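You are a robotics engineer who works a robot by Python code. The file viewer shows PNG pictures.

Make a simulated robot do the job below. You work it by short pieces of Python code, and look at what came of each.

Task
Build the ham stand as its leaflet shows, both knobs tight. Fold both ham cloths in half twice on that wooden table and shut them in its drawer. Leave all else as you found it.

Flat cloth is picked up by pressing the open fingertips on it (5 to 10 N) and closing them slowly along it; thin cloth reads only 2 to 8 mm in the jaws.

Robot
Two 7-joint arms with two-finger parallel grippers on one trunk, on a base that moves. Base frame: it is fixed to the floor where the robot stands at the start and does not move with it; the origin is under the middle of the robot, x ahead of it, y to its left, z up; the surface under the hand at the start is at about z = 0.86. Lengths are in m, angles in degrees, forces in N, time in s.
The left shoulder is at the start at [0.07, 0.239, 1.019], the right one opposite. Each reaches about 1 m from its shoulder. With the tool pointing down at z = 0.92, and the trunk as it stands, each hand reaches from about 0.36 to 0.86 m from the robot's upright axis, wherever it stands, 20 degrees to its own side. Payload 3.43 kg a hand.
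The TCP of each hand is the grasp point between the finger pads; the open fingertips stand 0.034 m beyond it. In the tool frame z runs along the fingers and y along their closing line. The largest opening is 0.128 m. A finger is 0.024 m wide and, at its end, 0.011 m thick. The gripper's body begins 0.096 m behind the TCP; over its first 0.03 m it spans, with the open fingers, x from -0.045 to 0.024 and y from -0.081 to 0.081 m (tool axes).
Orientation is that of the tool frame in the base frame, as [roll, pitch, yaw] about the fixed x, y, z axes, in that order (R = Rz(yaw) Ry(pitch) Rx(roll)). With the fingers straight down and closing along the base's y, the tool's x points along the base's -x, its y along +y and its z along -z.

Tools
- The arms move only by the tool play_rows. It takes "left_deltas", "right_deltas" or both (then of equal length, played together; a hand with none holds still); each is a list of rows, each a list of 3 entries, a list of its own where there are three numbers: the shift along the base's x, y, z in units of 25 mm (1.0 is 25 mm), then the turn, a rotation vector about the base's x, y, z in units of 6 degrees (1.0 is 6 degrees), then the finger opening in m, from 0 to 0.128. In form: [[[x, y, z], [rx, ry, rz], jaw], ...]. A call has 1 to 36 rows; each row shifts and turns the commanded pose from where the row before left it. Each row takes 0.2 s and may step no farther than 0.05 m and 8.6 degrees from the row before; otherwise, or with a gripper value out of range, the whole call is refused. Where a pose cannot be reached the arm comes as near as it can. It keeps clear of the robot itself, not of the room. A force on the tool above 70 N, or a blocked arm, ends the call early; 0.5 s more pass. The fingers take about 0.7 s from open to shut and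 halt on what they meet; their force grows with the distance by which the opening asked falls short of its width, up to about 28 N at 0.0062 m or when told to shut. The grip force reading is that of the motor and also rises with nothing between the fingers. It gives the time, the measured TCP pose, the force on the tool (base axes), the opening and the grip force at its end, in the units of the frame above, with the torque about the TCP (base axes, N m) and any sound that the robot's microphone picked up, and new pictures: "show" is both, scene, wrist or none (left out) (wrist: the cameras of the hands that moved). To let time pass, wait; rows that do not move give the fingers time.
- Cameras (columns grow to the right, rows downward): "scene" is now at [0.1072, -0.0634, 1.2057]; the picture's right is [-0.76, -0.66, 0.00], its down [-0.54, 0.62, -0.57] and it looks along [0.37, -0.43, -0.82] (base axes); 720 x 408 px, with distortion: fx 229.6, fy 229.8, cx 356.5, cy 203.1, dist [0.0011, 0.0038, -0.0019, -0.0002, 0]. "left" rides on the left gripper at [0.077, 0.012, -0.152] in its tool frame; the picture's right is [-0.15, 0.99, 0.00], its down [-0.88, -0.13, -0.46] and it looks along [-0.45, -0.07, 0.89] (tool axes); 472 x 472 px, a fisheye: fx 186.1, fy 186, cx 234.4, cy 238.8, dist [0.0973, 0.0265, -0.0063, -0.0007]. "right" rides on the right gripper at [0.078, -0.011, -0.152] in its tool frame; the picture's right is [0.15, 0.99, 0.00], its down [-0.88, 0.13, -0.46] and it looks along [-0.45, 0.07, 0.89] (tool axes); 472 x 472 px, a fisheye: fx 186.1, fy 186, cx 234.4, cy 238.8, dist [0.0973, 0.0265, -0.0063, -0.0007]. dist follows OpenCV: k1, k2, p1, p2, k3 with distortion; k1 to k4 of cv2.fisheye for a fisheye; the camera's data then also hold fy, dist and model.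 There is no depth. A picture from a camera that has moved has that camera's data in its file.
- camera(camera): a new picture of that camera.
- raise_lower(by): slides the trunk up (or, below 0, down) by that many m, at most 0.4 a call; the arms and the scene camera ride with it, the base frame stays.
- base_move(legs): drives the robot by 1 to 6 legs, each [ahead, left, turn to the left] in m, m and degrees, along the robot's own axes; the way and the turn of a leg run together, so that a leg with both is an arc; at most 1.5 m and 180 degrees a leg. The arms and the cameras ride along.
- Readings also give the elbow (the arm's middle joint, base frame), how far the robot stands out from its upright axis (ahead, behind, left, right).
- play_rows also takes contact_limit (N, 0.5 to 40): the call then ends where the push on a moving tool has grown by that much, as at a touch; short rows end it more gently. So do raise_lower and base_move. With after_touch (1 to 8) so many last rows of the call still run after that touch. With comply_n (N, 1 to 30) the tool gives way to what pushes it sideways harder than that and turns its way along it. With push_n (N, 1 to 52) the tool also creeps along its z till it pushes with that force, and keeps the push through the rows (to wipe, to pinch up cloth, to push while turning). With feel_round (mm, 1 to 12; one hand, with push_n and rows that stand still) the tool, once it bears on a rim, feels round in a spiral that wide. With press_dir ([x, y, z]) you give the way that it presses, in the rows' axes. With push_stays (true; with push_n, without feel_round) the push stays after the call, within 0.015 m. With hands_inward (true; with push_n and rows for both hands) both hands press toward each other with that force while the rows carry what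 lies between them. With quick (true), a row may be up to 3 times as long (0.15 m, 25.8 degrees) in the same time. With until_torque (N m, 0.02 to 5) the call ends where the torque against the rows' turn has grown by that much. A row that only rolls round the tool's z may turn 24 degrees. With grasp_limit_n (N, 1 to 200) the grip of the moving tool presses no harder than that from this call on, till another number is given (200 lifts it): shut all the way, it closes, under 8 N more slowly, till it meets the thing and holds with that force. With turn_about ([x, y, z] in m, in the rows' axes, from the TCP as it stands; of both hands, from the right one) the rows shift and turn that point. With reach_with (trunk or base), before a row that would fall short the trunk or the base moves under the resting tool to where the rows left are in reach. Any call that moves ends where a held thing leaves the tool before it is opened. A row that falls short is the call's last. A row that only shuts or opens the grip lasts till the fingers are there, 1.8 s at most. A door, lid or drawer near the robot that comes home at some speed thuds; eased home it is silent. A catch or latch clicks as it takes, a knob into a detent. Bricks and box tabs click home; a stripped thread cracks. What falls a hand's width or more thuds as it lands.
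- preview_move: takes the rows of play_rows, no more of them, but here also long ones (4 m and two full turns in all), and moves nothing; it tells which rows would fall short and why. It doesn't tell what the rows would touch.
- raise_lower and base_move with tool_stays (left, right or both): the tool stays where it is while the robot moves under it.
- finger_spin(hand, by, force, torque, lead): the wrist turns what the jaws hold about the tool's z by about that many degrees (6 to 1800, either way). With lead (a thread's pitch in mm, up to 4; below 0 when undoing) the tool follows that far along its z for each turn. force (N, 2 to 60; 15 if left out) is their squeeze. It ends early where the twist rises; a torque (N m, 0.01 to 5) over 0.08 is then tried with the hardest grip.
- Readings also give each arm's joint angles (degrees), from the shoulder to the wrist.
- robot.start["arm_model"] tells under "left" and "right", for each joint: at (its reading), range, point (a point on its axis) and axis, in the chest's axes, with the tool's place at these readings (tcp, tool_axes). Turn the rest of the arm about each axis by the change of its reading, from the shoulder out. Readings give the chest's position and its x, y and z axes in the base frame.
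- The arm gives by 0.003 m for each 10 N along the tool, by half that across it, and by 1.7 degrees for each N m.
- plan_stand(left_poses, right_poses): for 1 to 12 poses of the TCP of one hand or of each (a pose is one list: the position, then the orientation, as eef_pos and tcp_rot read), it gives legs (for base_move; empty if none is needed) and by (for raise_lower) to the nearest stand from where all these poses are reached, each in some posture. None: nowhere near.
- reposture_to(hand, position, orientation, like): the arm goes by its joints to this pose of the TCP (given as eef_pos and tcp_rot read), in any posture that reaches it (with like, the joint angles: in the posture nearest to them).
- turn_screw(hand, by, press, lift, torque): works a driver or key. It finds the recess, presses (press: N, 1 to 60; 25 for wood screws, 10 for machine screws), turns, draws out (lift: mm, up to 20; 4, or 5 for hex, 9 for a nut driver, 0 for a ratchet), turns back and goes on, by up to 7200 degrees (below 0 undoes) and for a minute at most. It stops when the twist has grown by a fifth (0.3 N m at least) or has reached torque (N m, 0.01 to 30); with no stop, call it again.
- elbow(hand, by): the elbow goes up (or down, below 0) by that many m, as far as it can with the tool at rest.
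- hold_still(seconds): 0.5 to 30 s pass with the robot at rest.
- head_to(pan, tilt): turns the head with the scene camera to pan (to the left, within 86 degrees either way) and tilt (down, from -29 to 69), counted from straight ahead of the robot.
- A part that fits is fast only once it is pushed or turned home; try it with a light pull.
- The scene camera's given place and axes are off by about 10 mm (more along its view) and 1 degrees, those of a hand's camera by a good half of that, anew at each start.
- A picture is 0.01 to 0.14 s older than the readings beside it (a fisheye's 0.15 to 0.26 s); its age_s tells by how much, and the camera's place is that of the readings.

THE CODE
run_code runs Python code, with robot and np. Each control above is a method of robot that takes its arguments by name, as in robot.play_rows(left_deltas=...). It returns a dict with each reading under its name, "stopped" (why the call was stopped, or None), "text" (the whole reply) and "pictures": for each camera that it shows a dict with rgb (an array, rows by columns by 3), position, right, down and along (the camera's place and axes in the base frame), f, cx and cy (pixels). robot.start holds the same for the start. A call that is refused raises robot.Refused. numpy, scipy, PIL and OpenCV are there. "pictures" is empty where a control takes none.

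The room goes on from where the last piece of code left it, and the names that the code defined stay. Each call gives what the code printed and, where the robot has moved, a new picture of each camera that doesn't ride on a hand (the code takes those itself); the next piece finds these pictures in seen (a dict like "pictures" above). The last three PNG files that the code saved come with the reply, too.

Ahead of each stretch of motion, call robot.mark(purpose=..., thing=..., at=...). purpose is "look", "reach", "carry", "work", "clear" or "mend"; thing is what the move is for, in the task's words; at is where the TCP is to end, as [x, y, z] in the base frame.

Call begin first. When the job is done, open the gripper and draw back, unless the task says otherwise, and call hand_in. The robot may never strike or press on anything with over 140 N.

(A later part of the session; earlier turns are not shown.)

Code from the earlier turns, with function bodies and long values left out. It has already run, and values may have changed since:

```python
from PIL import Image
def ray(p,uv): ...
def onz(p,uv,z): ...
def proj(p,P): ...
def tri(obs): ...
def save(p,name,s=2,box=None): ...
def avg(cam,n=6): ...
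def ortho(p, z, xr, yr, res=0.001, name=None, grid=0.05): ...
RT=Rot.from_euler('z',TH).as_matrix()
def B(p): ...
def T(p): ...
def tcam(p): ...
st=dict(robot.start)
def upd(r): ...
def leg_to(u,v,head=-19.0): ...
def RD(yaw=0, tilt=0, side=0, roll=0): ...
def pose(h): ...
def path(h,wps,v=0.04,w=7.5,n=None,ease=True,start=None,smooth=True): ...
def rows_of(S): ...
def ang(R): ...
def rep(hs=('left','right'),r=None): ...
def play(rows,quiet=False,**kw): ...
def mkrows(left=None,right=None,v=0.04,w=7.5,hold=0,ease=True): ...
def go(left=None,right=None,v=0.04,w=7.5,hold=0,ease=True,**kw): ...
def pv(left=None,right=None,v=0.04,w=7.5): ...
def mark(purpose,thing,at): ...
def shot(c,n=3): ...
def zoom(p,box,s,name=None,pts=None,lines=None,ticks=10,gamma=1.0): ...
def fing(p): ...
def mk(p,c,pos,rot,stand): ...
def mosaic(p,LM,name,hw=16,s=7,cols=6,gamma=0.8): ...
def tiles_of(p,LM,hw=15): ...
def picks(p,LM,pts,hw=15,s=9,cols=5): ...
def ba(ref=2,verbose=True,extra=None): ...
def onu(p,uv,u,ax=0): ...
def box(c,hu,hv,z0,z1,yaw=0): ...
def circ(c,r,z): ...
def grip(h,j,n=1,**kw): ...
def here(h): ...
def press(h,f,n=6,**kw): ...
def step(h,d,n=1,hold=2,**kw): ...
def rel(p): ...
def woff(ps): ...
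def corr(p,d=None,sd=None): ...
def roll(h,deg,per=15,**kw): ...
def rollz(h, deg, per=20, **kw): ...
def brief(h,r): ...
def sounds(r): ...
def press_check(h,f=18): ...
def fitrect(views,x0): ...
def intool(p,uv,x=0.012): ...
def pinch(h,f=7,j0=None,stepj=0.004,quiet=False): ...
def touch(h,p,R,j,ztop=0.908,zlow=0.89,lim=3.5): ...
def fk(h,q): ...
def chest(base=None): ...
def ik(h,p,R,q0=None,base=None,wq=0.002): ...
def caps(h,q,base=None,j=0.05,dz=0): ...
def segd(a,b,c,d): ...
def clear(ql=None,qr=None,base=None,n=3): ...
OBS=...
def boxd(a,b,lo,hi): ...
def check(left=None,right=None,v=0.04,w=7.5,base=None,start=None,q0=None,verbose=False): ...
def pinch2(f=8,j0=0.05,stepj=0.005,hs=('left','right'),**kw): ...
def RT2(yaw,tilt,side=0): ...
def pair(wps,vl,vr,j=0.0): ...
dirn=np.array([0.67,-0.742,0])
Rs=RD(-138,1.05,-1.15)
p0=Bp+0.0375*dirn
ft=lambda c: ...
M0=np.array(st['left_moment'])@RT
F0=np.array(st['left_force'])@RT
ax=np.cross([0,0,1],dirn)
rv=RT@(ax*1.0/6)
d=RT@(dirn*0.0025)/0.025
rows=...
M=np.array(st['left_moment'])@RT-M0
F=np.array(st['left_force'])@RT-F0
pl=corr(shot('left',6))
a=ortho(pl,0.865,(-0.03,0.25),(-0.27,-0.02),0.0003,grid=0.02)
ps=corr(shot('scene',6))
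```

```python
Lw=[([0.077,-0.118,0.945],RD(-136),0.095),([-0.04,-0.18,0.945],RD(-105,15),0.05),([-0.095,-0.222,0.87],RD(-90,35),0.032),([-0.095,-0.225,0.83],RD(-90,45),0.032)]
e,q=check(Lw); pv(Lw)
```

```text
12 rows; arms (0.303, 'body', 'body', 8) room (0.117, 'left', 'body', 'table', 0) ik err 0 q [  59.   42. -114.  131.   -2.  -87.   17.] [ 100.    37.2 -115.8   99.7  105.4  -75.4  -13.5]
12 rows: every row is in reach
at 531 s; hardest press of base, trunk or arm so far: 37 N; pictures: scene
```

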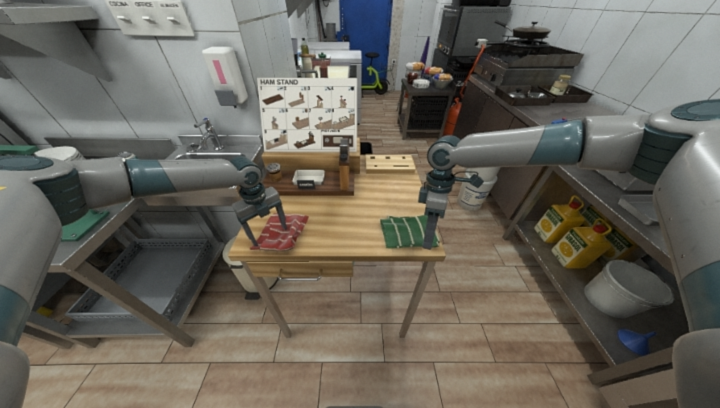

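```python
ps0=ps
mark('reach','drawer',[-0.095,-0.225,0.83])
r=go(Lw,hold=2)
pl=corr(shot('left',6)); ps=corr(shot('scene',6))
zoom(pl,(130,90,330,310),5,'h.png',gamma=0.8)
zoom(ps0,(235,240,365,295),11,'z.png',gamma=0.8)
zoom(ps,(240,195,330,265),12,'z2.png',gamma=0.8)
```

```text
> left joints allow a turn about the tool's z of: [220.0, -260.0]
  > hardest press of base, trunk or arm so far: 37 N
  > stops so far: 1, the hardest at 90 N
left [-0.0956 -0.2255  0.828 ] {'z': [0.705, 0.005, -0.71], 'yaw': -90.0} F [0.8 0.8 0.1] M [-0.07  0.05 -0.11] gap 0.0319 gf 0.0 q [61.0, 41.6, -116.0, 131.4, -1.8, -87.7, 19.2]
at 535 s; hardest press of base, trunk or arm so far: 37 N; pictures: scene, h.png, z.png, z2.png
```

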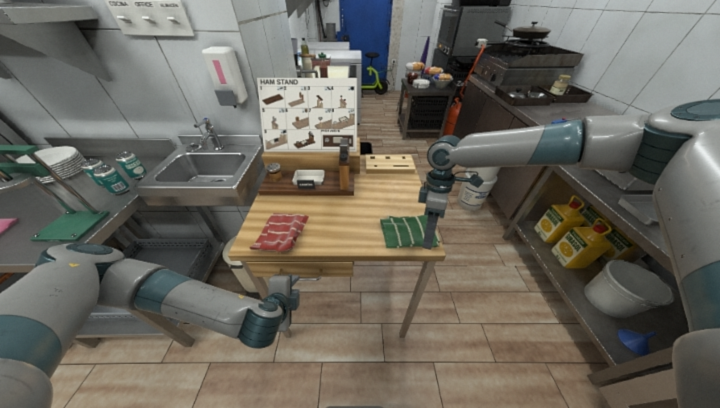

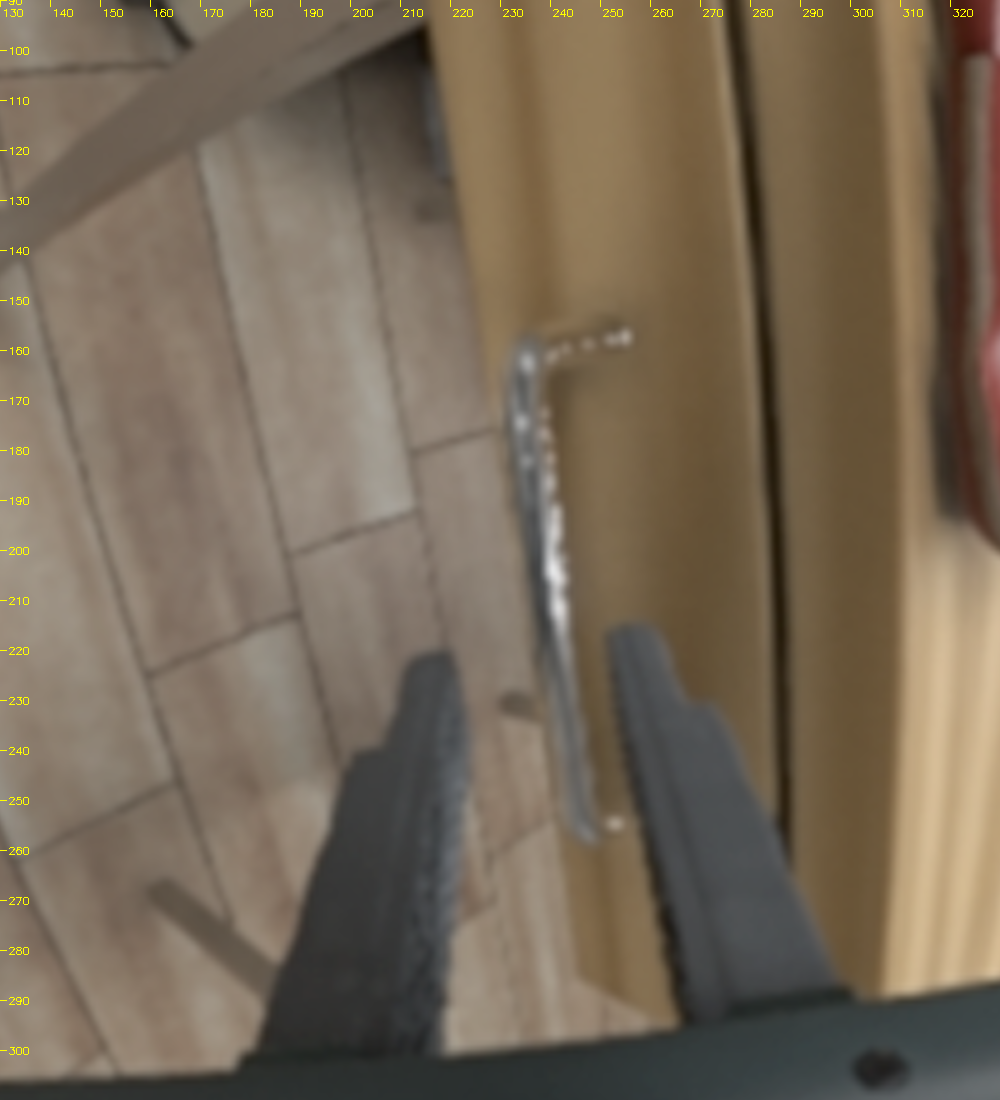

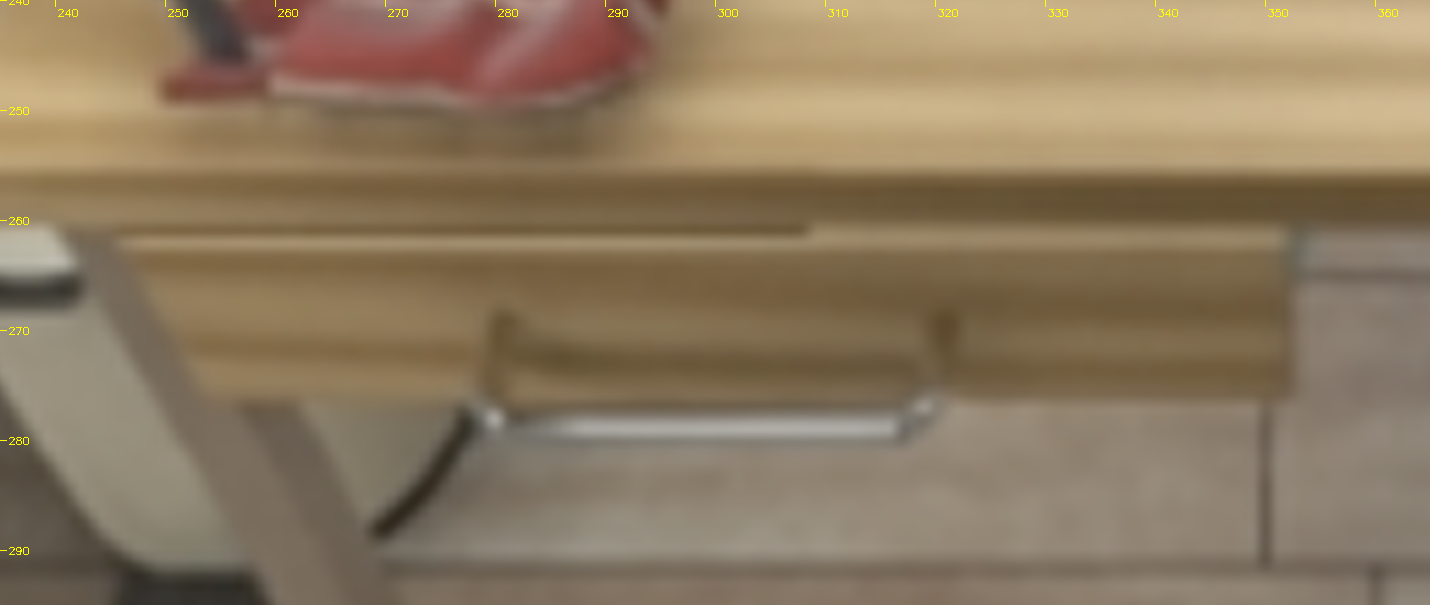

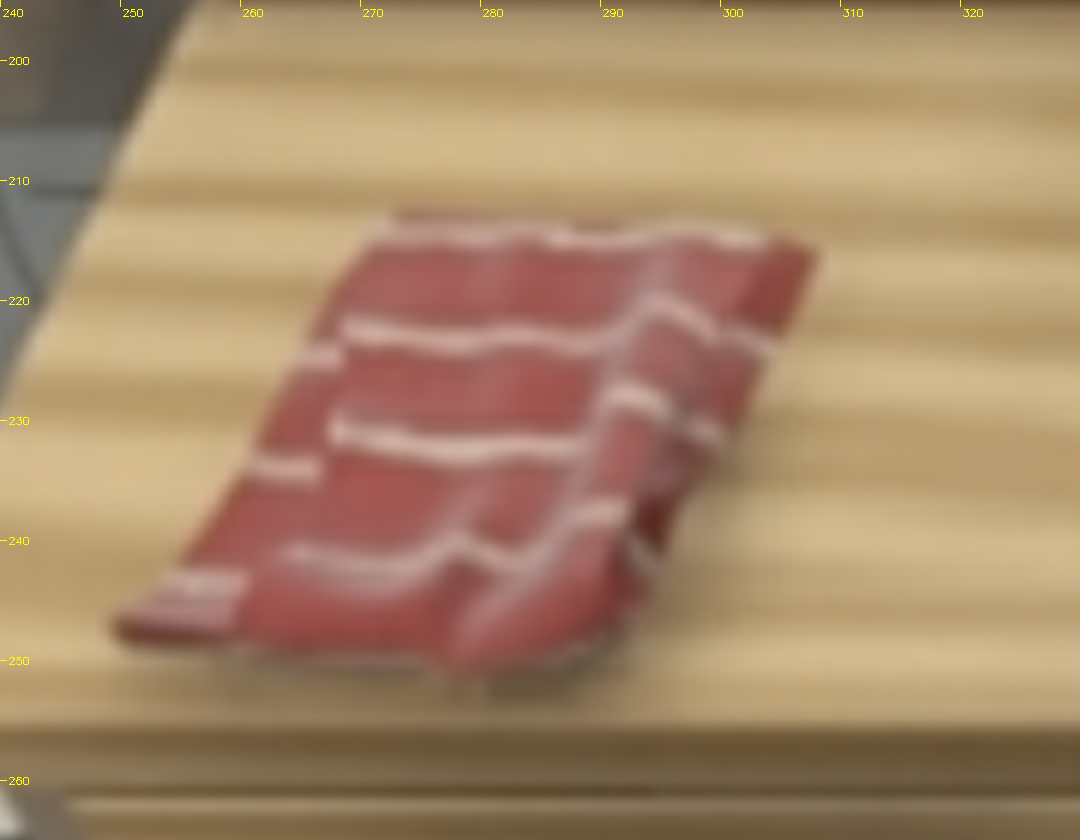

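```python
for n,a,b in [('L root',(254.5,158),(281,269.3)),('L bend',(235,161),(279.5,278)),('R bend',(247.5,256),(319.3,277.5)),('R root',(260,254),(321,269.5))]:
    print(n,tri([(pl,a),(ps0,b)]))
print(onu(pl,[[254.5,158],[223,130],[278,130],[306,130],[245,285]],0.0))
print(onu(ps0,[[281,269.3],[321,269.5],[352.5,276],[352.5,262.5],[300,255.8],[300,260.3]],0.0))
for z in(0.76,0.765,0.77,0.775,0.78): print(z,onz(pl,[[239.5,205]],z),onz(ps0,[[298,278.7]],z))
```

```text
L root (array([-0.0073, -0.1586,  0.7844]), [0.0017, 0.0017])
L bend (array([-0.035 , -0.1582,  0.776 ]), [0.0022, 0.0022])
R bend (array([-0.0338, -0.2943,  0.7744]), [0.0008, 0.0008])
R root (array([-0.0107, -0.2992,  0.7825]), [0.0018, 0.0018])
[[ 0.     -0.158   0.78  ]
 [-0.     -0.1129  0.7278]
 [ 0.     -0.1275  0.8199]
 [ 0.     -0.1313  0.8543]
 [ 0.     -0.4041  0.7216]]
[[ 0.     -0.1549  0.7702]
 [ 0.     -0.296   0.7682]
 [ 0.     -0.4072  0.7237]
 [ 0.     -0.4081  0.8117]
 [ 0.     -0.2353  0.8516]
 [ 0.     -0.2311  0.8256]]
0.76 [-0.0205 -0.2197  0.76  ] [-0.0307 -0.2188  0.76  ]
0.765 [-0.0253 -0.2176  0.765 ] [-0.0335 -0.2202  0.765 ]
0.77 [-0.0301 -0.2156  0.77  ] [-0.0364 -0.2215  0.77  ]
0.775 [-0.0349 -0.2135  0.775 ] [-0.0392 -0.2229  0.775 ]
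0.78 [-0.0397 -0.2114  0.78  ] [-0.042  -0.2243  0.78  ]
at 535 s; hardest press of base, trunk or arm so far: 37 N; pictures: none, as the robot has not moved
```

```python
mark('reach','drawer',[-0.049,-0.227,0.789])
R=RD(-90,45)
go(left=[([-0.068,-0.227,0.808],R,0.028)],v=0.02,quiet=True)
r=go(left=[([-0.049,-0.227,0.789],R,0.028)],v=0.01,ease=False,contact_limit=5)
if not r['stopped']:
    r=grip('left',0.0,n=2)
pl=corr(shot('left')); zoom(pl,(150,110,330,310),5,'h.png',gamma=0.8)
pv(left=[([-0.31,-0.227,0.789],R,0.0)],v=0.02)
```

```text
> left joints allow a turn about the tool's z of: [220.0, -260.0]
  > hardest press of base, trunk or arm so far: 37 N
  > stops so far: 1, the hardest at 90 N
left [-0.0497 -0.2267  0.7889] {'z': [0.71, -0.001, -0.705], 'yaw': -90.5} F [0.7 0.7 0.2] M [-0.06  0.06 -0.1 ] gap 0.028 gf 0.0 q [60.9, 39.7, -115.6, 120.7, -1.4, -78.6, 19.3]
  > left joints allow a turn about the tool's z of: [220.0, -260.0]
  > hardest press of base, trunk or arm so far: 37 N
  > stops so far: 1, the hardest at 90 N
left [-0.0498 -0.2267  0.7886] {'z': [0.707, -0.001, -0.707], 'yaw': -89.9} F [-2.   0.8  0. ] M [-0.18  0.02  0.1 ] gap 0.0118 gf 28.0 q [60.8, 39.7, -115.4, 120.6, -1.3, -78.4, 19.6]
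15 rows: every row is in reach
at 538 s; hardest press of base, trunk or arm so far: 37 N; pictures: scene, h.png
```

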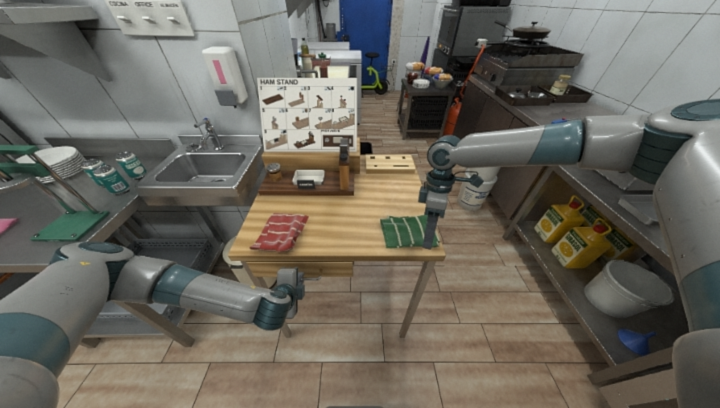

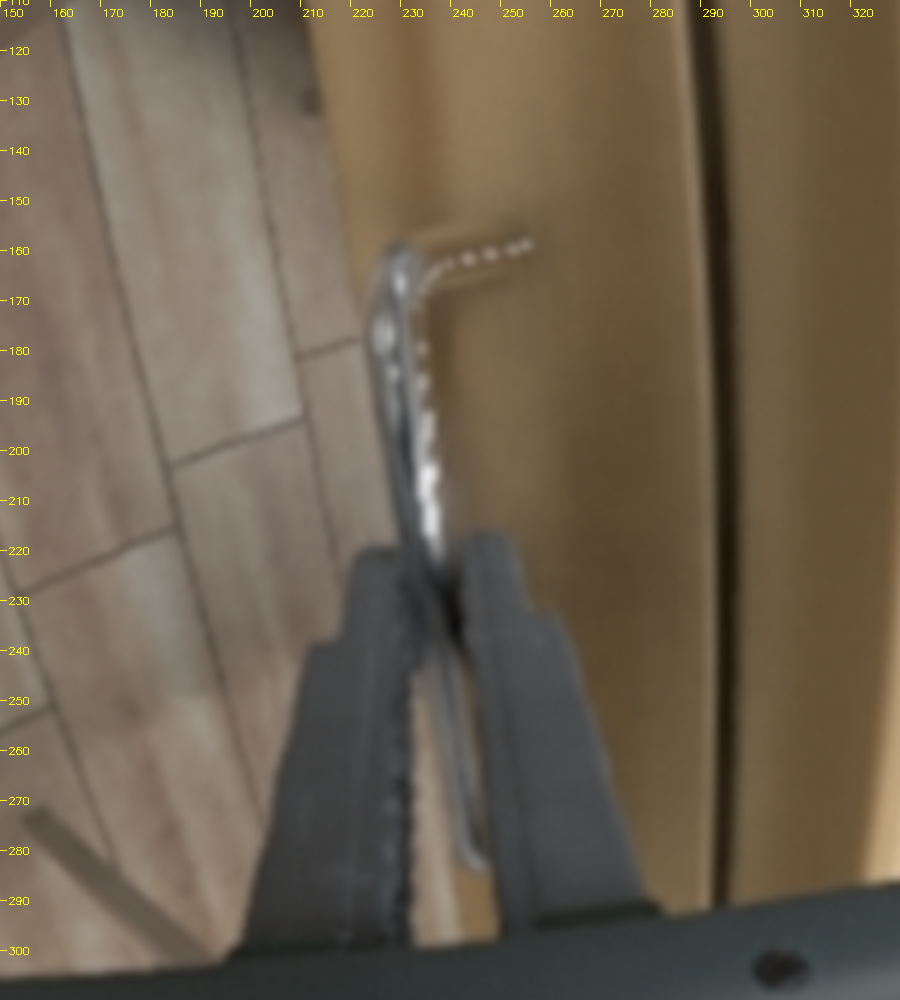

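```python
mark('work','drawer',[-0.30,-0.227,0.789])
r=go(left=[([-0.23,-0.227,0.789],R,0.0)],v=0.015,comply_n=6,hold=2)
ps=corr(shot('scene',4)); pl=corr(shot('left'))
zoom(ps,(200,195,400,380),6,'z.png',gamma=0.8)
Image.fromarray(pl['rgb']).resize((944,944),Image.BICUBIC).save('h.png')
```

```text
> left joints allow a turn about the tool's z of: [210.0, -260.0]
  > hardest press of base, trunk or arm so far: 37 N
  > stops so far: 1, the hardest at 90 N
left [-0.2269 -0.2263  0.7887] {'z': [0.712, 0.002, -0.702], 'yaw': -89.8} F [5.1 1.  0.3] M [-0.18  0.06  0.1 ] gap 0.0118 gf 28.5 q [43.5, 40.6, -120.5, 136.6, -21.6, -100.4, 20.5]
at 541 s; hardest press of base, trunk or arm so far: 37 N; pictures: scene, z.png, h.png
```

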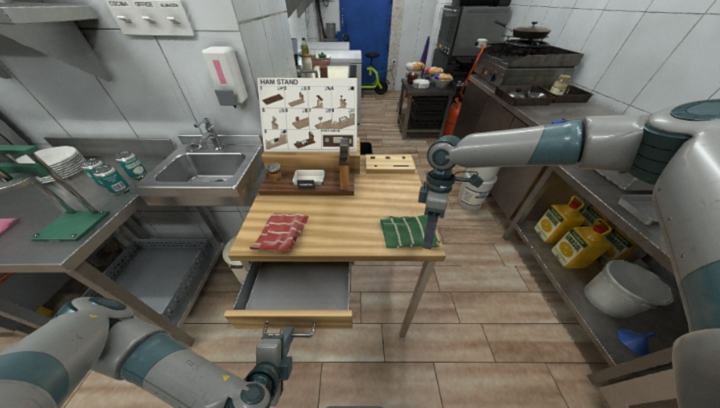

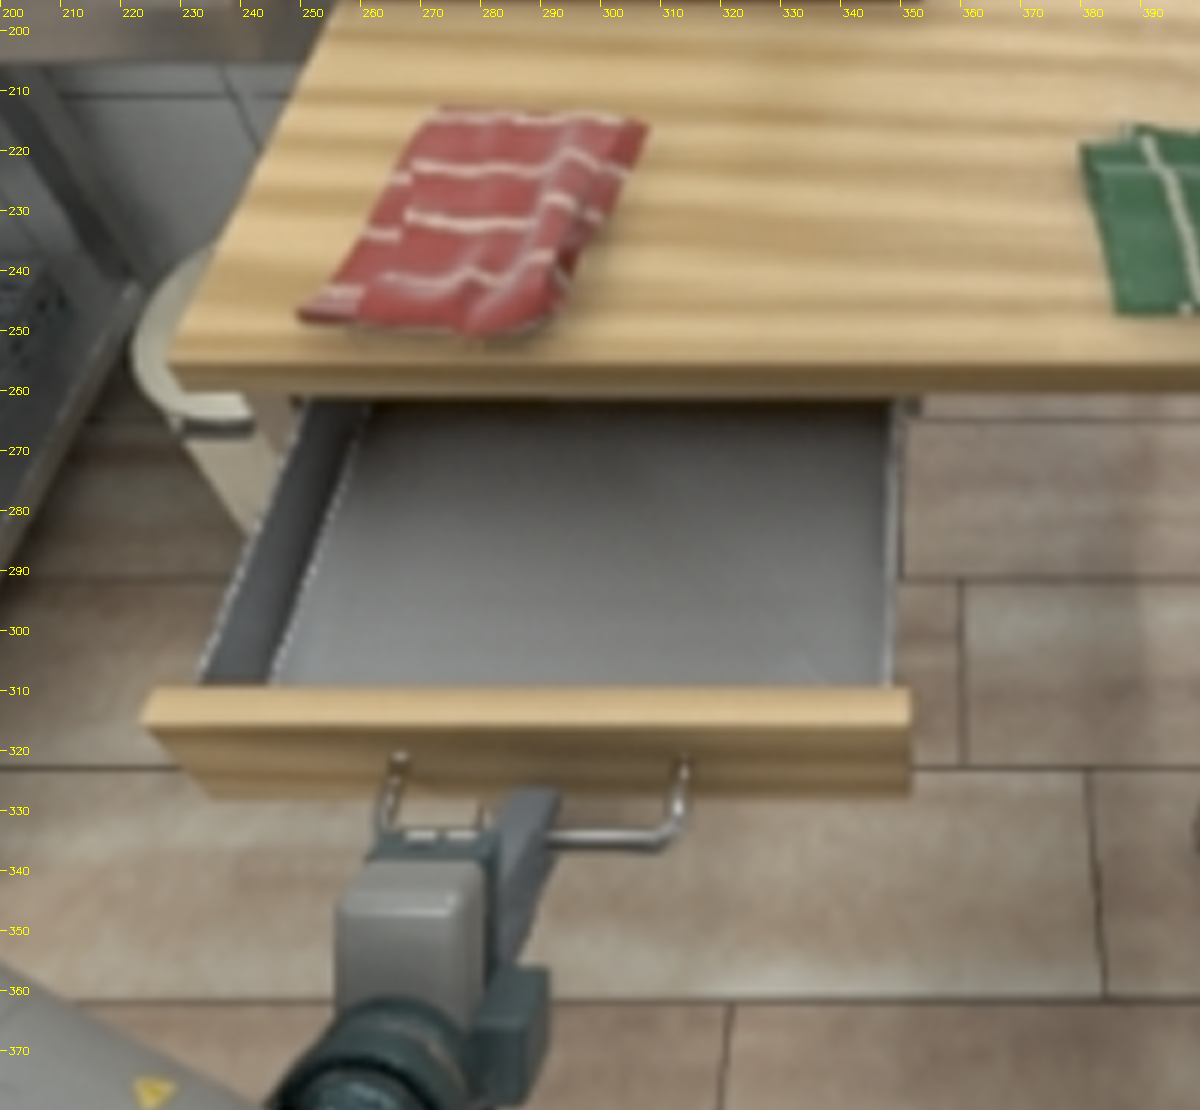

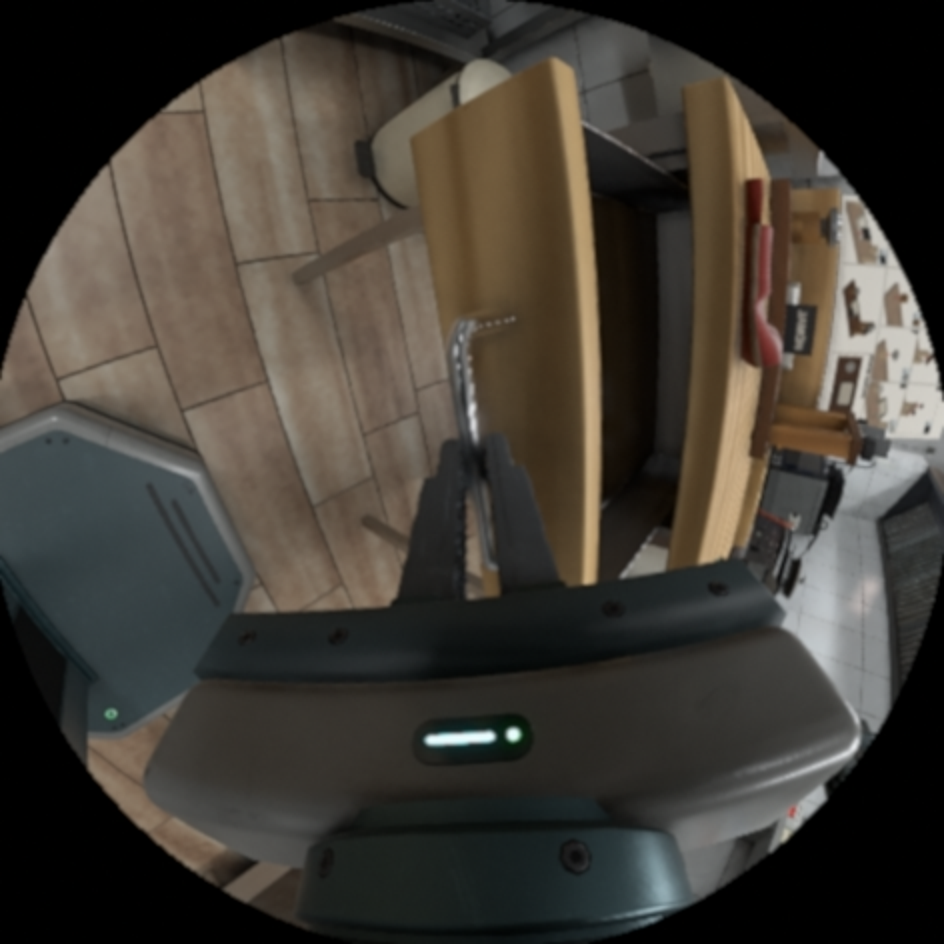

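```python
print('top edges',onz(ps,[[233,308.5],[251,262],[348.5,308],[349,263]],0.81))
for vv_ in (-0.058,-0.062,-0.066): print('left floor seam if v=',vv_,onu(ps,[[245,309],[258,270]],vv_,1))
print('front board',onz(ps,[[225.5,309.5],[351.5,309.5],[223,315.5],[351.5,315.5]],0.82))
print('back wall',onu(pl,[[328,106],[324,237]],-0.06,1)[0],onu(pl,[[324,237]],-0.394,1))
r=go(left=[([-0.31,-0.2265,0.789],R,0.0)],v=0.005,ease=False,contact_limit=12)
ps=corr(shot('scene',4)); pl=corr(shot('left'))
zoom(ps,(200,195,400,400),5,'z.png',gamma=0.8)
Image.fromarray(pl['rgb']).resize((944,944),Image.BICUBIC).save('h.png')
```

```text
top edges [[-0.1536 -0.0606  0.81  ]
 [ 0.0037 -0.0604  0.81  ]
 [-0.1535 -0.3976  0.81  ]
 [-0.0011 -0.3961  0.81  ]]
left floor seam if v= -0.058 [[-0.1212 -0.058   0.7297]
 [ 0.0188 -0.058   0.7348]]
left floor seam if v= -0.062 [[-0.1248 -0.062   0.7382]
 [ 0.0137 -0.062   0.7432]]
left floor seam if v= -0.066 [[-0.1284 -0.066   0.7466]
 [ 0.0086 -0.066   0.7515]]
front board [[-0.1606 -0.0456  0.82  ]
 [-0.162  -0.4066  0.82  ]
 [-0.1772 -0.0456  0.82  ]
 [-0.1787 -0.4068  0.82  ]]
back wall [ 0.1893 -0.06    0.7365] [ 0.127 -0.394  0.751]
  > left joints allow a turn about the tool's z of: [200.0, -270.0]
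  > hardest press of base, trunk or arm so far: 37 N
  > stops so far: 1, the hardest at 90 N
left [-0.3095 -0.2261  0.7889] {'z': [0.703, 0.001, -0.711], 'yaw': -89.9} F [4.6 0.4 0. ] M [-0.46 -0.01  0.02] gap 0.0118 gf 27.8 q [23.8, 43.4, -111.9, 139.8, -36.0, -102.8, 10.3]
at 545 s; hardest press of base, trunk or arm so far: 37 N; pictures: scene, z.png, h.png
```

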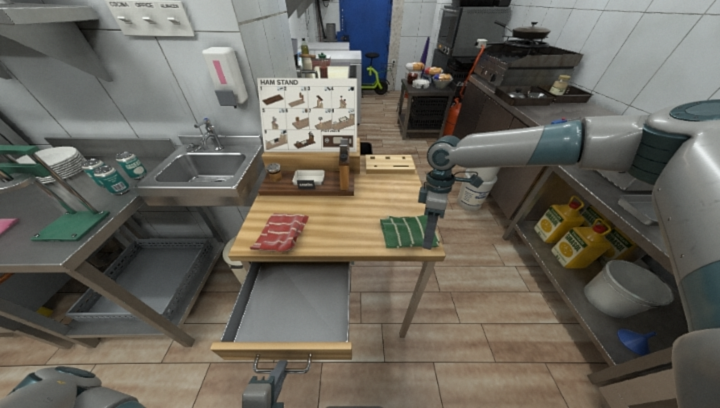

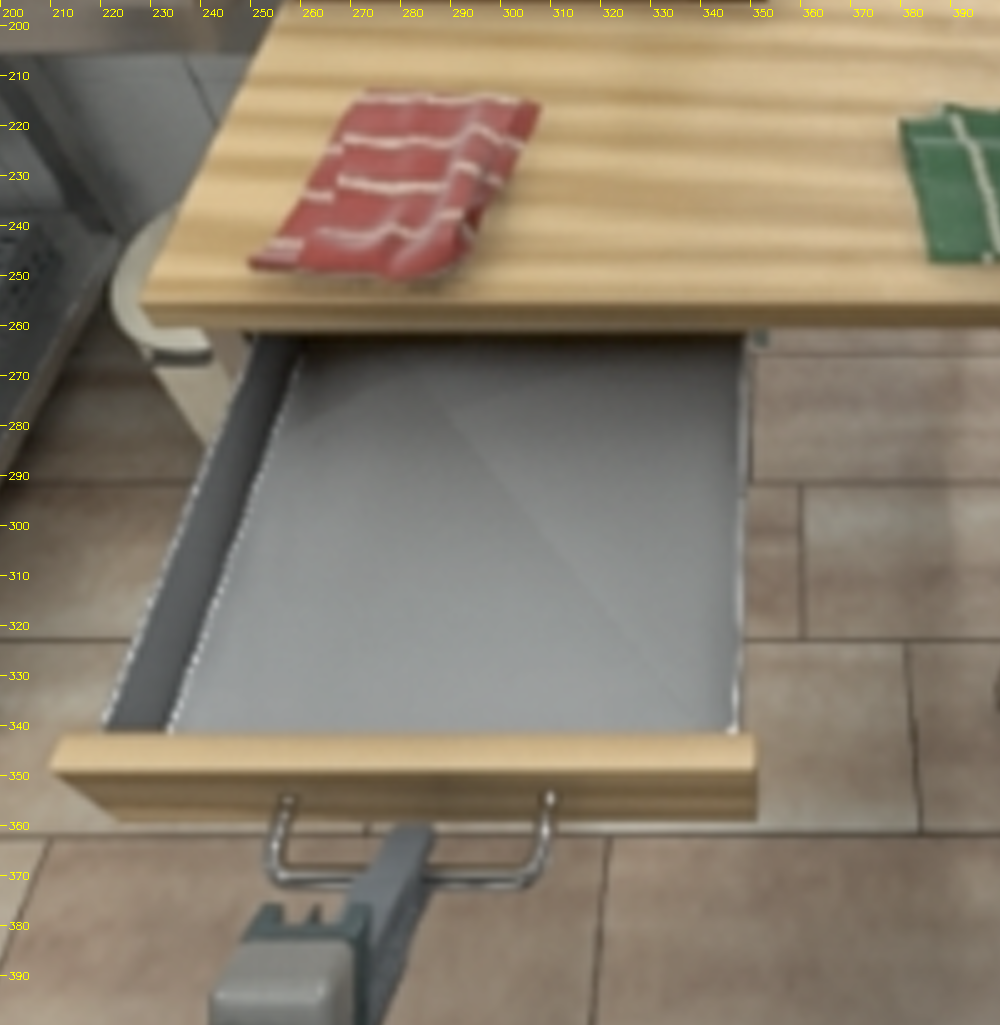

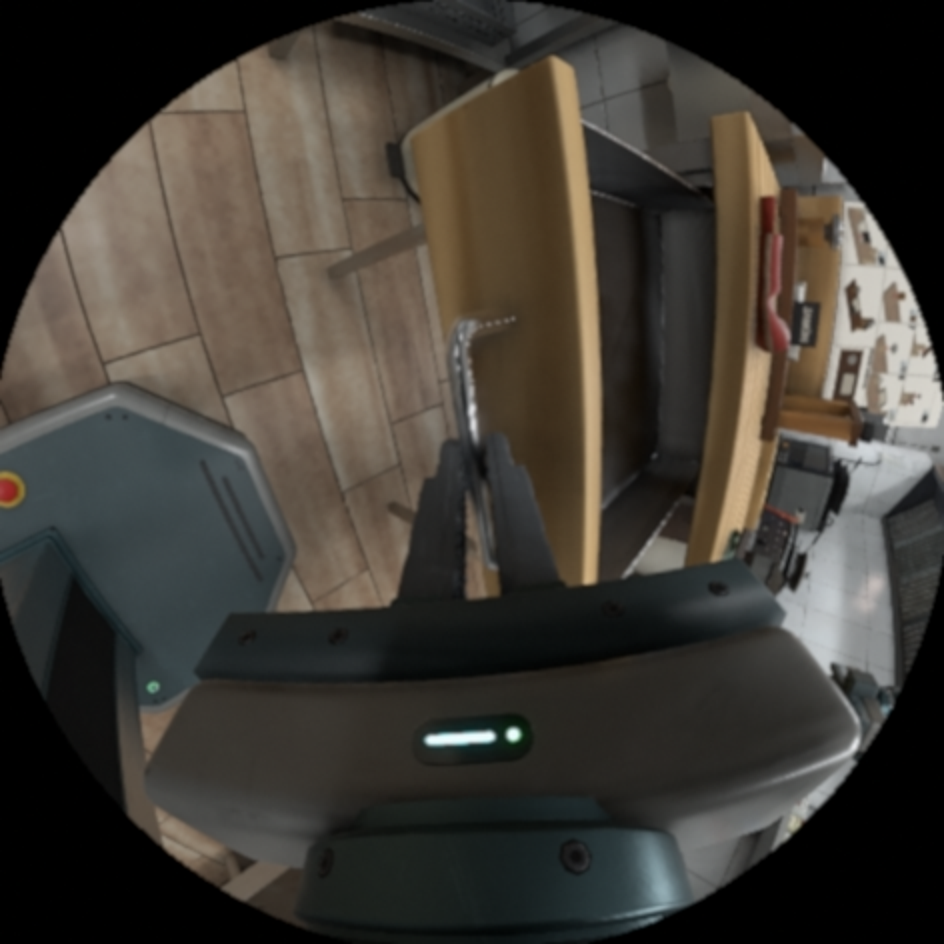

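```python
OBS['dfront']=([-0.262,-0.407,0.724],[-0.243,-0.046,0.82]); OBS['dl']=([-0.243,-0.061,0.73],[0.0,-0.057,0.812]); OBS['dr']=([-0.243,-0.399,0.73],[0.0,-0.395,0.812])
def edge_tcp(c,R,w,sgn):   # TCP that puts the inner tip corner of the finger on side sgn (tool y) at c
    return np.array(c,float)-0.034*R[:,2]-sgn*w/2*R[:,1]+[0,0,0.003]
Rg=RD(0,0,50); print(Rg[:,1],Rg[:,2])
g0=edge_tcp([0.10,-0.66,0.862],Rg,0.085,1); g1=edge_tcp([0.10,-0.71,0.862],Rg,0.085,1); g2=edge_tcp([0.10,-0.722,0.859],Rg,0,1)
print(g0,g1,g2)
Rw=[([0.06,-0.75,0.96],RD(20,0,30),0.085),(g0+[0,-0.03,0.045],Rg,0.085),(g0+[0,0,0.022],Rg,0.085)]
e,q=check(right=Rw); pv(right=Rw+[(g0,Rg,0.085),(g1,Rg,0.085),(g2,Rg,0.0)])
print(onz(ps,[[507,237],[607,385]],0.0),onz(ps,[[553,165],[660,262]],0.88))
q={'left':st['left_joint angles'],'right':q['right']}
e={'right':(g2,Rg,0.0)}
e,q=check(right=[([0.10,-0.72,0.96],RD(0,0,25),0.0),([0.10,-0.66,1.07],RD(10),0.0),([-0.03,-0.33,1.07],RD(90),0.0),([-0.035,-0.32,0.93],RD(90),0.0),([-0.18,-0.32,0.785],RD(90,12),0.0)],start=e,q0=q)
e,q=check(right=[([-0.19,-0.32,0.88],RD(90,12),0.04),([-0.06,-0.16,0.89],RD(90,50),0.08),([-0.01,-0.15,0.86],RD(90,50),0.08),([-0.06,-0.15,0.86],RD(90,50),0.08),([-0.11,-0.15,0.84],RD(90,35),0.0),([-0.17,-0.148,0.785],RD(90,12),0.0)],start=e,q0=q,verbose=True)
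```

```text
[0.     0.6428 0.766 ] [ 0.      0.766  -0.6428]
[ 0.1    -0.7134  0.8543] [ 0.1    -0.7634  0.8543] [ 0.1    -0.748   0.8839]
14 rows; arms (0.355, 'upper', 'upper', 0) room (0.087, 'right', 'body', 'table', 14) ik err 0 q [  23.8   43.4 -111.9  139.8  -36.  -102.8   10.3] [ 71.  44. -99.  56. 147. -65. -14.]
18 rows: every row is in reach
[[ 0.7702 -1.6767  0.    ]
 [-0.2    -1.7072  0.    ]] [[ 0.4942 -1.3706  0.88  ]
 [-0.0462 -1.3483  0.88  ]]
28 rows; arms (0.042, 'body', 'body', 28) room (0.031, 'right', 'body', 'dfront', 28) ik err 0 q [  23.8   43.4 -111.9  139.8  -36.  -102.8   10.3] [  82.   -8. -129.  107.   57.  -64.   40.]
0 {'left': array([  23.8,   43.4, -111.9,  139.8,  -36. , -102.8,   10.3]), 'right': array([  82.,   -8., -129.,  107.,   57.,  -64.,   40.])} (0.042, 'body', 'body')
1 {'left': array([  23.8,   43.4, -111.9,  139.8,  -36. , -102.8,   10.3]), 'right': array([  84.,   -8., -128.,  110.,   59.,  -65.,   40.])} (0.035, 'body', 'body')
2 {'left': array([  23.8,   43.4, -111.9,  139.8,  -36. , -102.8,   10.3]), 'right': array([  88.,   -7., -125.,  114.,   62.,  -67.,   41.])} (0.044, 'body', 'body')
3 {'left': array([  23.8,   43.4, -111.9,  139.8,  -36. , -102.8,   10.3]), 'right': array([  92.,   -7., -122.,  117.,   65.,  -69.,   42.])} (0.057, 'body', 'body')
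4 {'left': array([  23.8,   43.4, -111.9,  139.8,  -36. , -102.8,   10.3]), 'right': array([  92.,  -12., -123.,  112.,   62.,  -72.,   44.])} (0.045, 'body', 'body')
5 {'left': array([  23.8,   43.4, -111.9,  139.8,  -36. , -102.8,   10.3]), 'right': array([  92.,  -16., -124.,  108.,   59.,  -74.,   45.])} (0.042, 'body', 'body')
6 {'left': array([  23.8,   43.4, -111.9,  139.8,  -36. , -102.8,   10.3]), 'right': array([  92.,  -21., -125.,  102.,   56.,  -77.,   46.])} (0.052, 'body', 'body')
7 {'left': array([  23.8,   43.4, -111.9,  139.8,  -36. , -102.8,   10.3]), 'right': array([  86.,  -22., -123.,   95.,   48.,  -84.,   42.])} (0.073, 'body', 'body')
8 {'left': array([  23.8,   43.4, -111.9,  139.8,  -36. , -102.8,   10.3]), 'right': array([  76.,  -22., -117.,   88.,   35.,  -92.,   33.])} (0.091, 'body', 'body')
9 {'left': array([  23.8,   43.4, -111.9,  139.8,  -36. , -102.8,   10.3]), 'right': array([  72.,  -22., -115.,   80.,   29.,  -90.,   27.])} (0.108, 'body', 'fore2')
10 {'left': array([  23.8,   43.4, -111.9,  139.8,  -36. , -102.8,   10.3]), 'right': array([  69.,  -22., -114.,   74.,   26.,  -87.,   24.])} (0.117, 'body', 'fore2')
11 {'left': array([  23.8,   43.4, -111.9,  139.8,  -36. , -102.8,   10.3]), 'right': array([  66.,  -22., -113.,   79.,   24.,  -92.,   25.])} (0.085, 'body', 'fore2')
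12 {'left': array([  23.8,   43.4, -111.9,  139.8,  -36. , -102.8,   10.3]), 'right': array([  65.,  -21., -111.,   81.,   28.,  -93.,   24.])} (0.084, 'body', 'fore2')
13 {'left': array([  23.8,   43.4, -111.9,  139.8,  -36. , -102.8,   10.3]), 'right': array([  64.,  -21., -108.,   82.,   32.,  -92.,   22.])} (0.083, 'body', 'body')
14 {'left': array([  23.8,   43.4, -111.9,  139.8,  -36. , -102.8,   10.3]), 'right': array([  62.,  -20., -106.,   82.,   37.,  -91.,   20.])} (0.07, 'body', 'body')
15 {'left': array([  23.8,   43.4, -111.9,  139.8,  -36. , -102.8,   10.3]), 'right': array([  60.,  -20., -104.,   80.,   41.,  -89.,   17.])} (0.067, 'body', 'body')
16 {'left': array([  23.8,   43.4, -111.9,  139.8,  -36. , -102.8,   10.3]), 'right': array([  58.,  -19., -102.,   78.,   46.,  -87.,   14.])} (0.064, 'body', 'body')
17 {'left': array([  23.8,   43.4, -111.9,  139.8,  -36. , -102.8,   10.3]), 'right': array([  57.,  -19., -101.,   77.,   48.,  -86.,   12.])} (0.063, 'body', 'body')
17 rows; arms (0.035, 'body', 'body', 1) room (0.024, 'right', 'f1', 'dfront', 1) ik err 0 q [  23.8   43.4 -111.9  139.8  -36.  -102.8   10.3] [  57.  -19. -101.   77.   48.  -86.   12.]
at 545 s; hardest press of base, trunk or arm so far: 37 N; pictures: scene
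```

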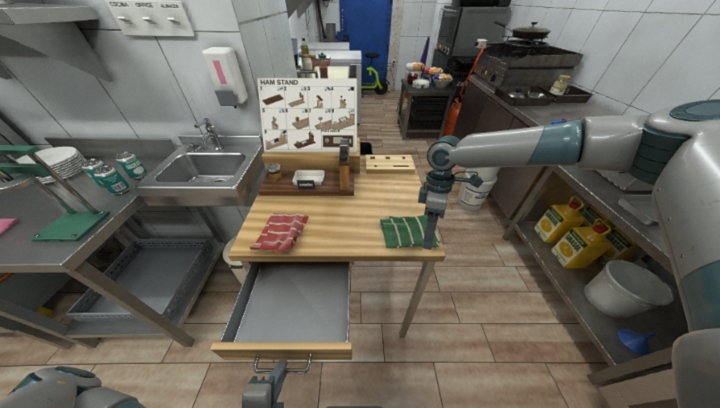

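```python
mark('reach','green ham cloth',g0)
r=go(right=Rw[:2],hold=2)
pr=corr(shot('right',4))
a=ortho(pr,0.863,(-0.02,0.22),(-0.76,-0.46),0.0004,'o.png',grid=0.02)
Image.fromarray(pr['rgb']).resize((944,944),Image.BICUBIC).save('h.png')
```

```text
> right joints allow a turn about the tool's z of: [190.0, -170.0]
  > hardest press of base, trunk or arm so far: 37 N
  > stops so far: 1, the hardest at 90 N
right [ 0.1002 -0.7436  0.8984] {'z': [0.003, 0.768, -0.64], 'yaw': -0.2} F [ 0.4 -0.7 -0.2] M [0.09 0.08 0.01] gap 0.0854 gf 0.0 q [72.4, 47.7, -96.5, 57.2, 145.2, -67.9, -12.1]
at 549 s; hardest press of base, trunk or arm so far: 37 N; pictures: scene, o.png, h.png
```

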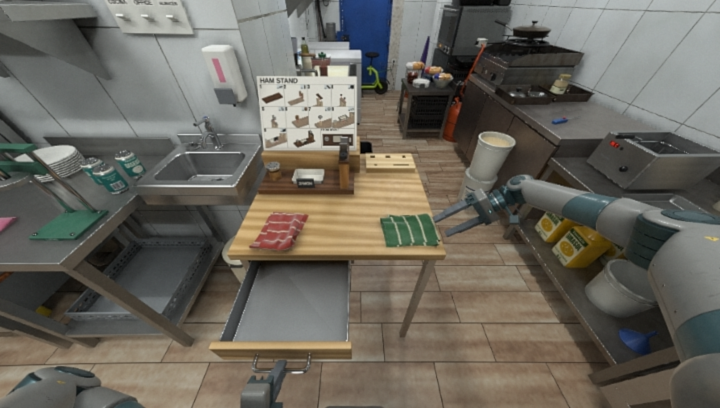

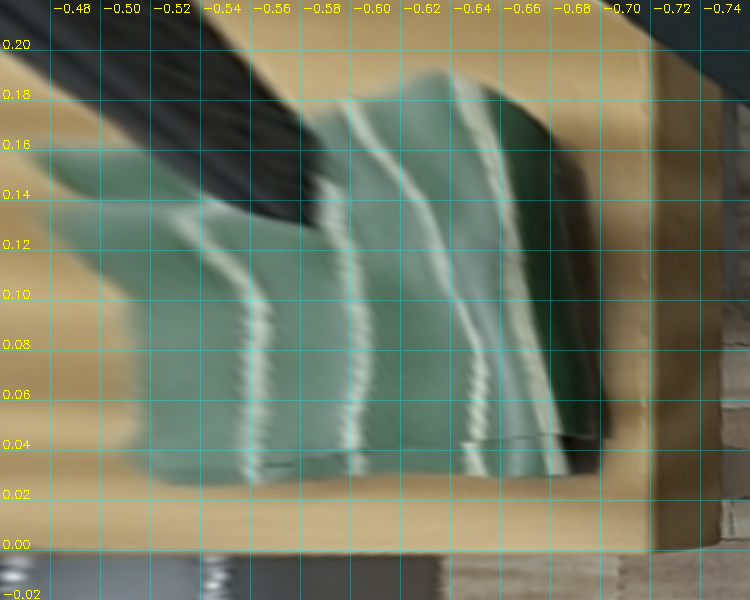

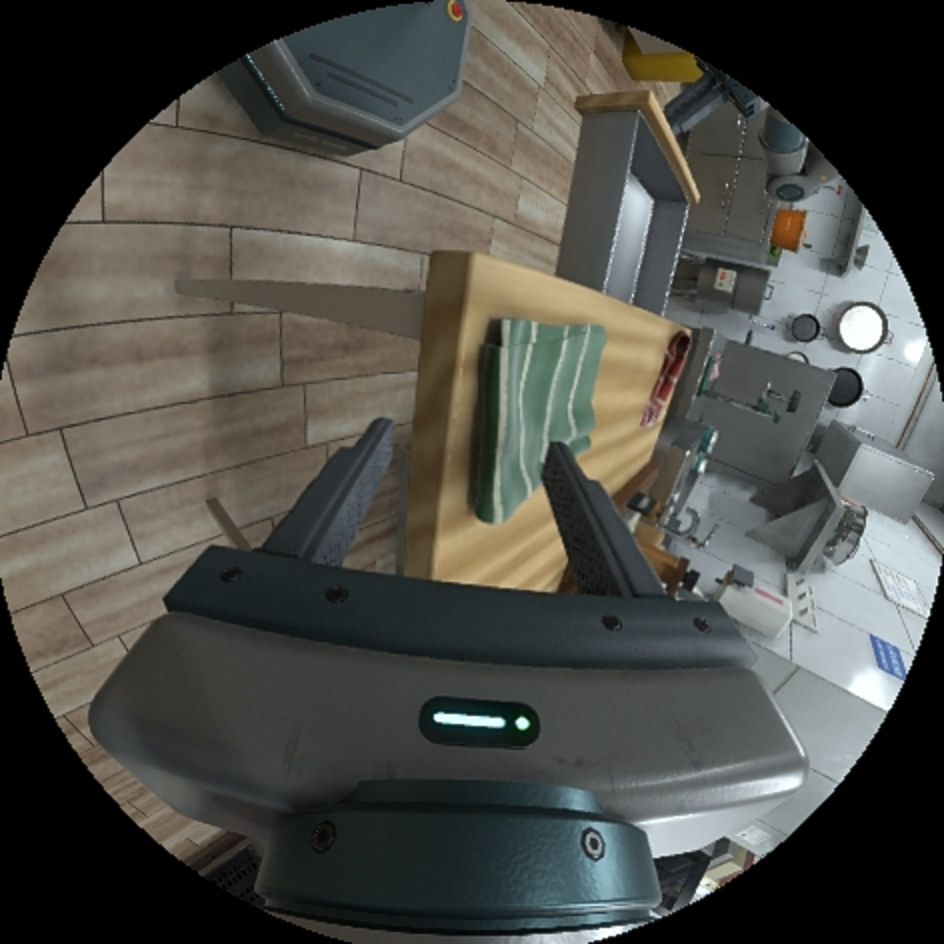

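```python
g0=edge_tcp([0.10,-0.658,0.862],Rg,0.085,1)
go(right=[(g0+[0,-0.016,0.024],Rg,0.085),(g0+[0,-0.003,0.010],Rg,0.085)],v=0.015,quiet=True)
r=go(right=[(g0+[0,0,-0.006],Rg,0.085)],v=0.004,ease=False,contact_limit=3)
print('contact z',(here('right')+0.034*Rg[:,2]+0.0425*Rg[:,1]))
```

```text
STOPPED: stopped in row 5 (right hand): the force on the tool changed by as much as was asked; the commanded pose now lies on the row's line, as far along as the tool got
  > right joints allow a turn about the tool's z of: [190.0, -170.0]
  > hardest press of base, trunk or arm so far: 37 N
  > stops so far: 1, the hardest at 90 N
  > stopped in row 5 (right hand): the force on the tool changed by as much as was asked; the commanded pose now lies on the row's line, as far along as the tool got
right [ 0.0998 -0.7128  0.8536] {'z': [-0.004, 0.768, -0.64], 'yaw': 0.1} F [ 0.6 -0.1  0.7] M [0.07 0.1  0.04] gap 0.0854 gf 0.2 q [66.3, 43.8, -91.2, 54.7, 141.3, -66.1, -12.5]
contact z [ 0.0998 -0.6595  0.8643]
at 552 s; hardest press of base, trunk or arm so far: 37 N; pictures: scene
```

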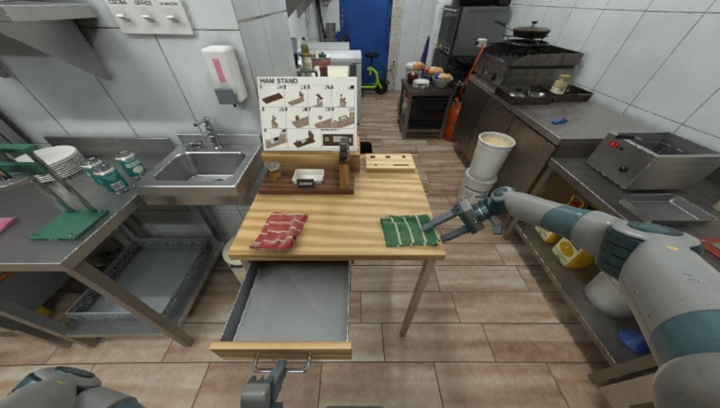

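```python
mark('work','green ham cloth',here('right')+[0,-0.05,0])
d=RT@np.array([0,-0.051,0])/0.025/8
rows=[[[0,0,0],[0,0,0],0.085]]*2+[[[float(x) for x in d],[0,0,0],0.085]]*8+[[[0,0,0],[0,0,0],0.085]]*1
r=play({'right':rows},push_n=3,press_dir=[0,0,-1])
pr=corr(shot('right',4)); ps=corr(shot('scene',4))
b=ortho(ps,0.863,(-0.02,0.22),(-0.80,-0.48),0.0004,'o.png',grid=0.02)
zoom(pr,(180,120,340,300),5,'h.png',gamma=0.8)
```

```text
> right joints allow a turn about the tool's z of: [190.0, -160.0]
  > hardest press of base, trunk or arm so far: 37 N
  > stops so far: 1, the hardest at 90 N
right [ 0.1001 -0.7624  0.8528] {'z': [-0.003, 0.771, -0.637], 'yaw': 0.2} F [0.4 0.8 2.2] M [0.18 0.07 0.  ] gap 0.0857 gf 0.9 q [65.1, 43.8, -88.6, 46.2, 141.4, -73.2, -17.5]
at 554 s; hardest press of base, trunk or arm so far: 37 N; pictures: scene, o.png, h.png
```

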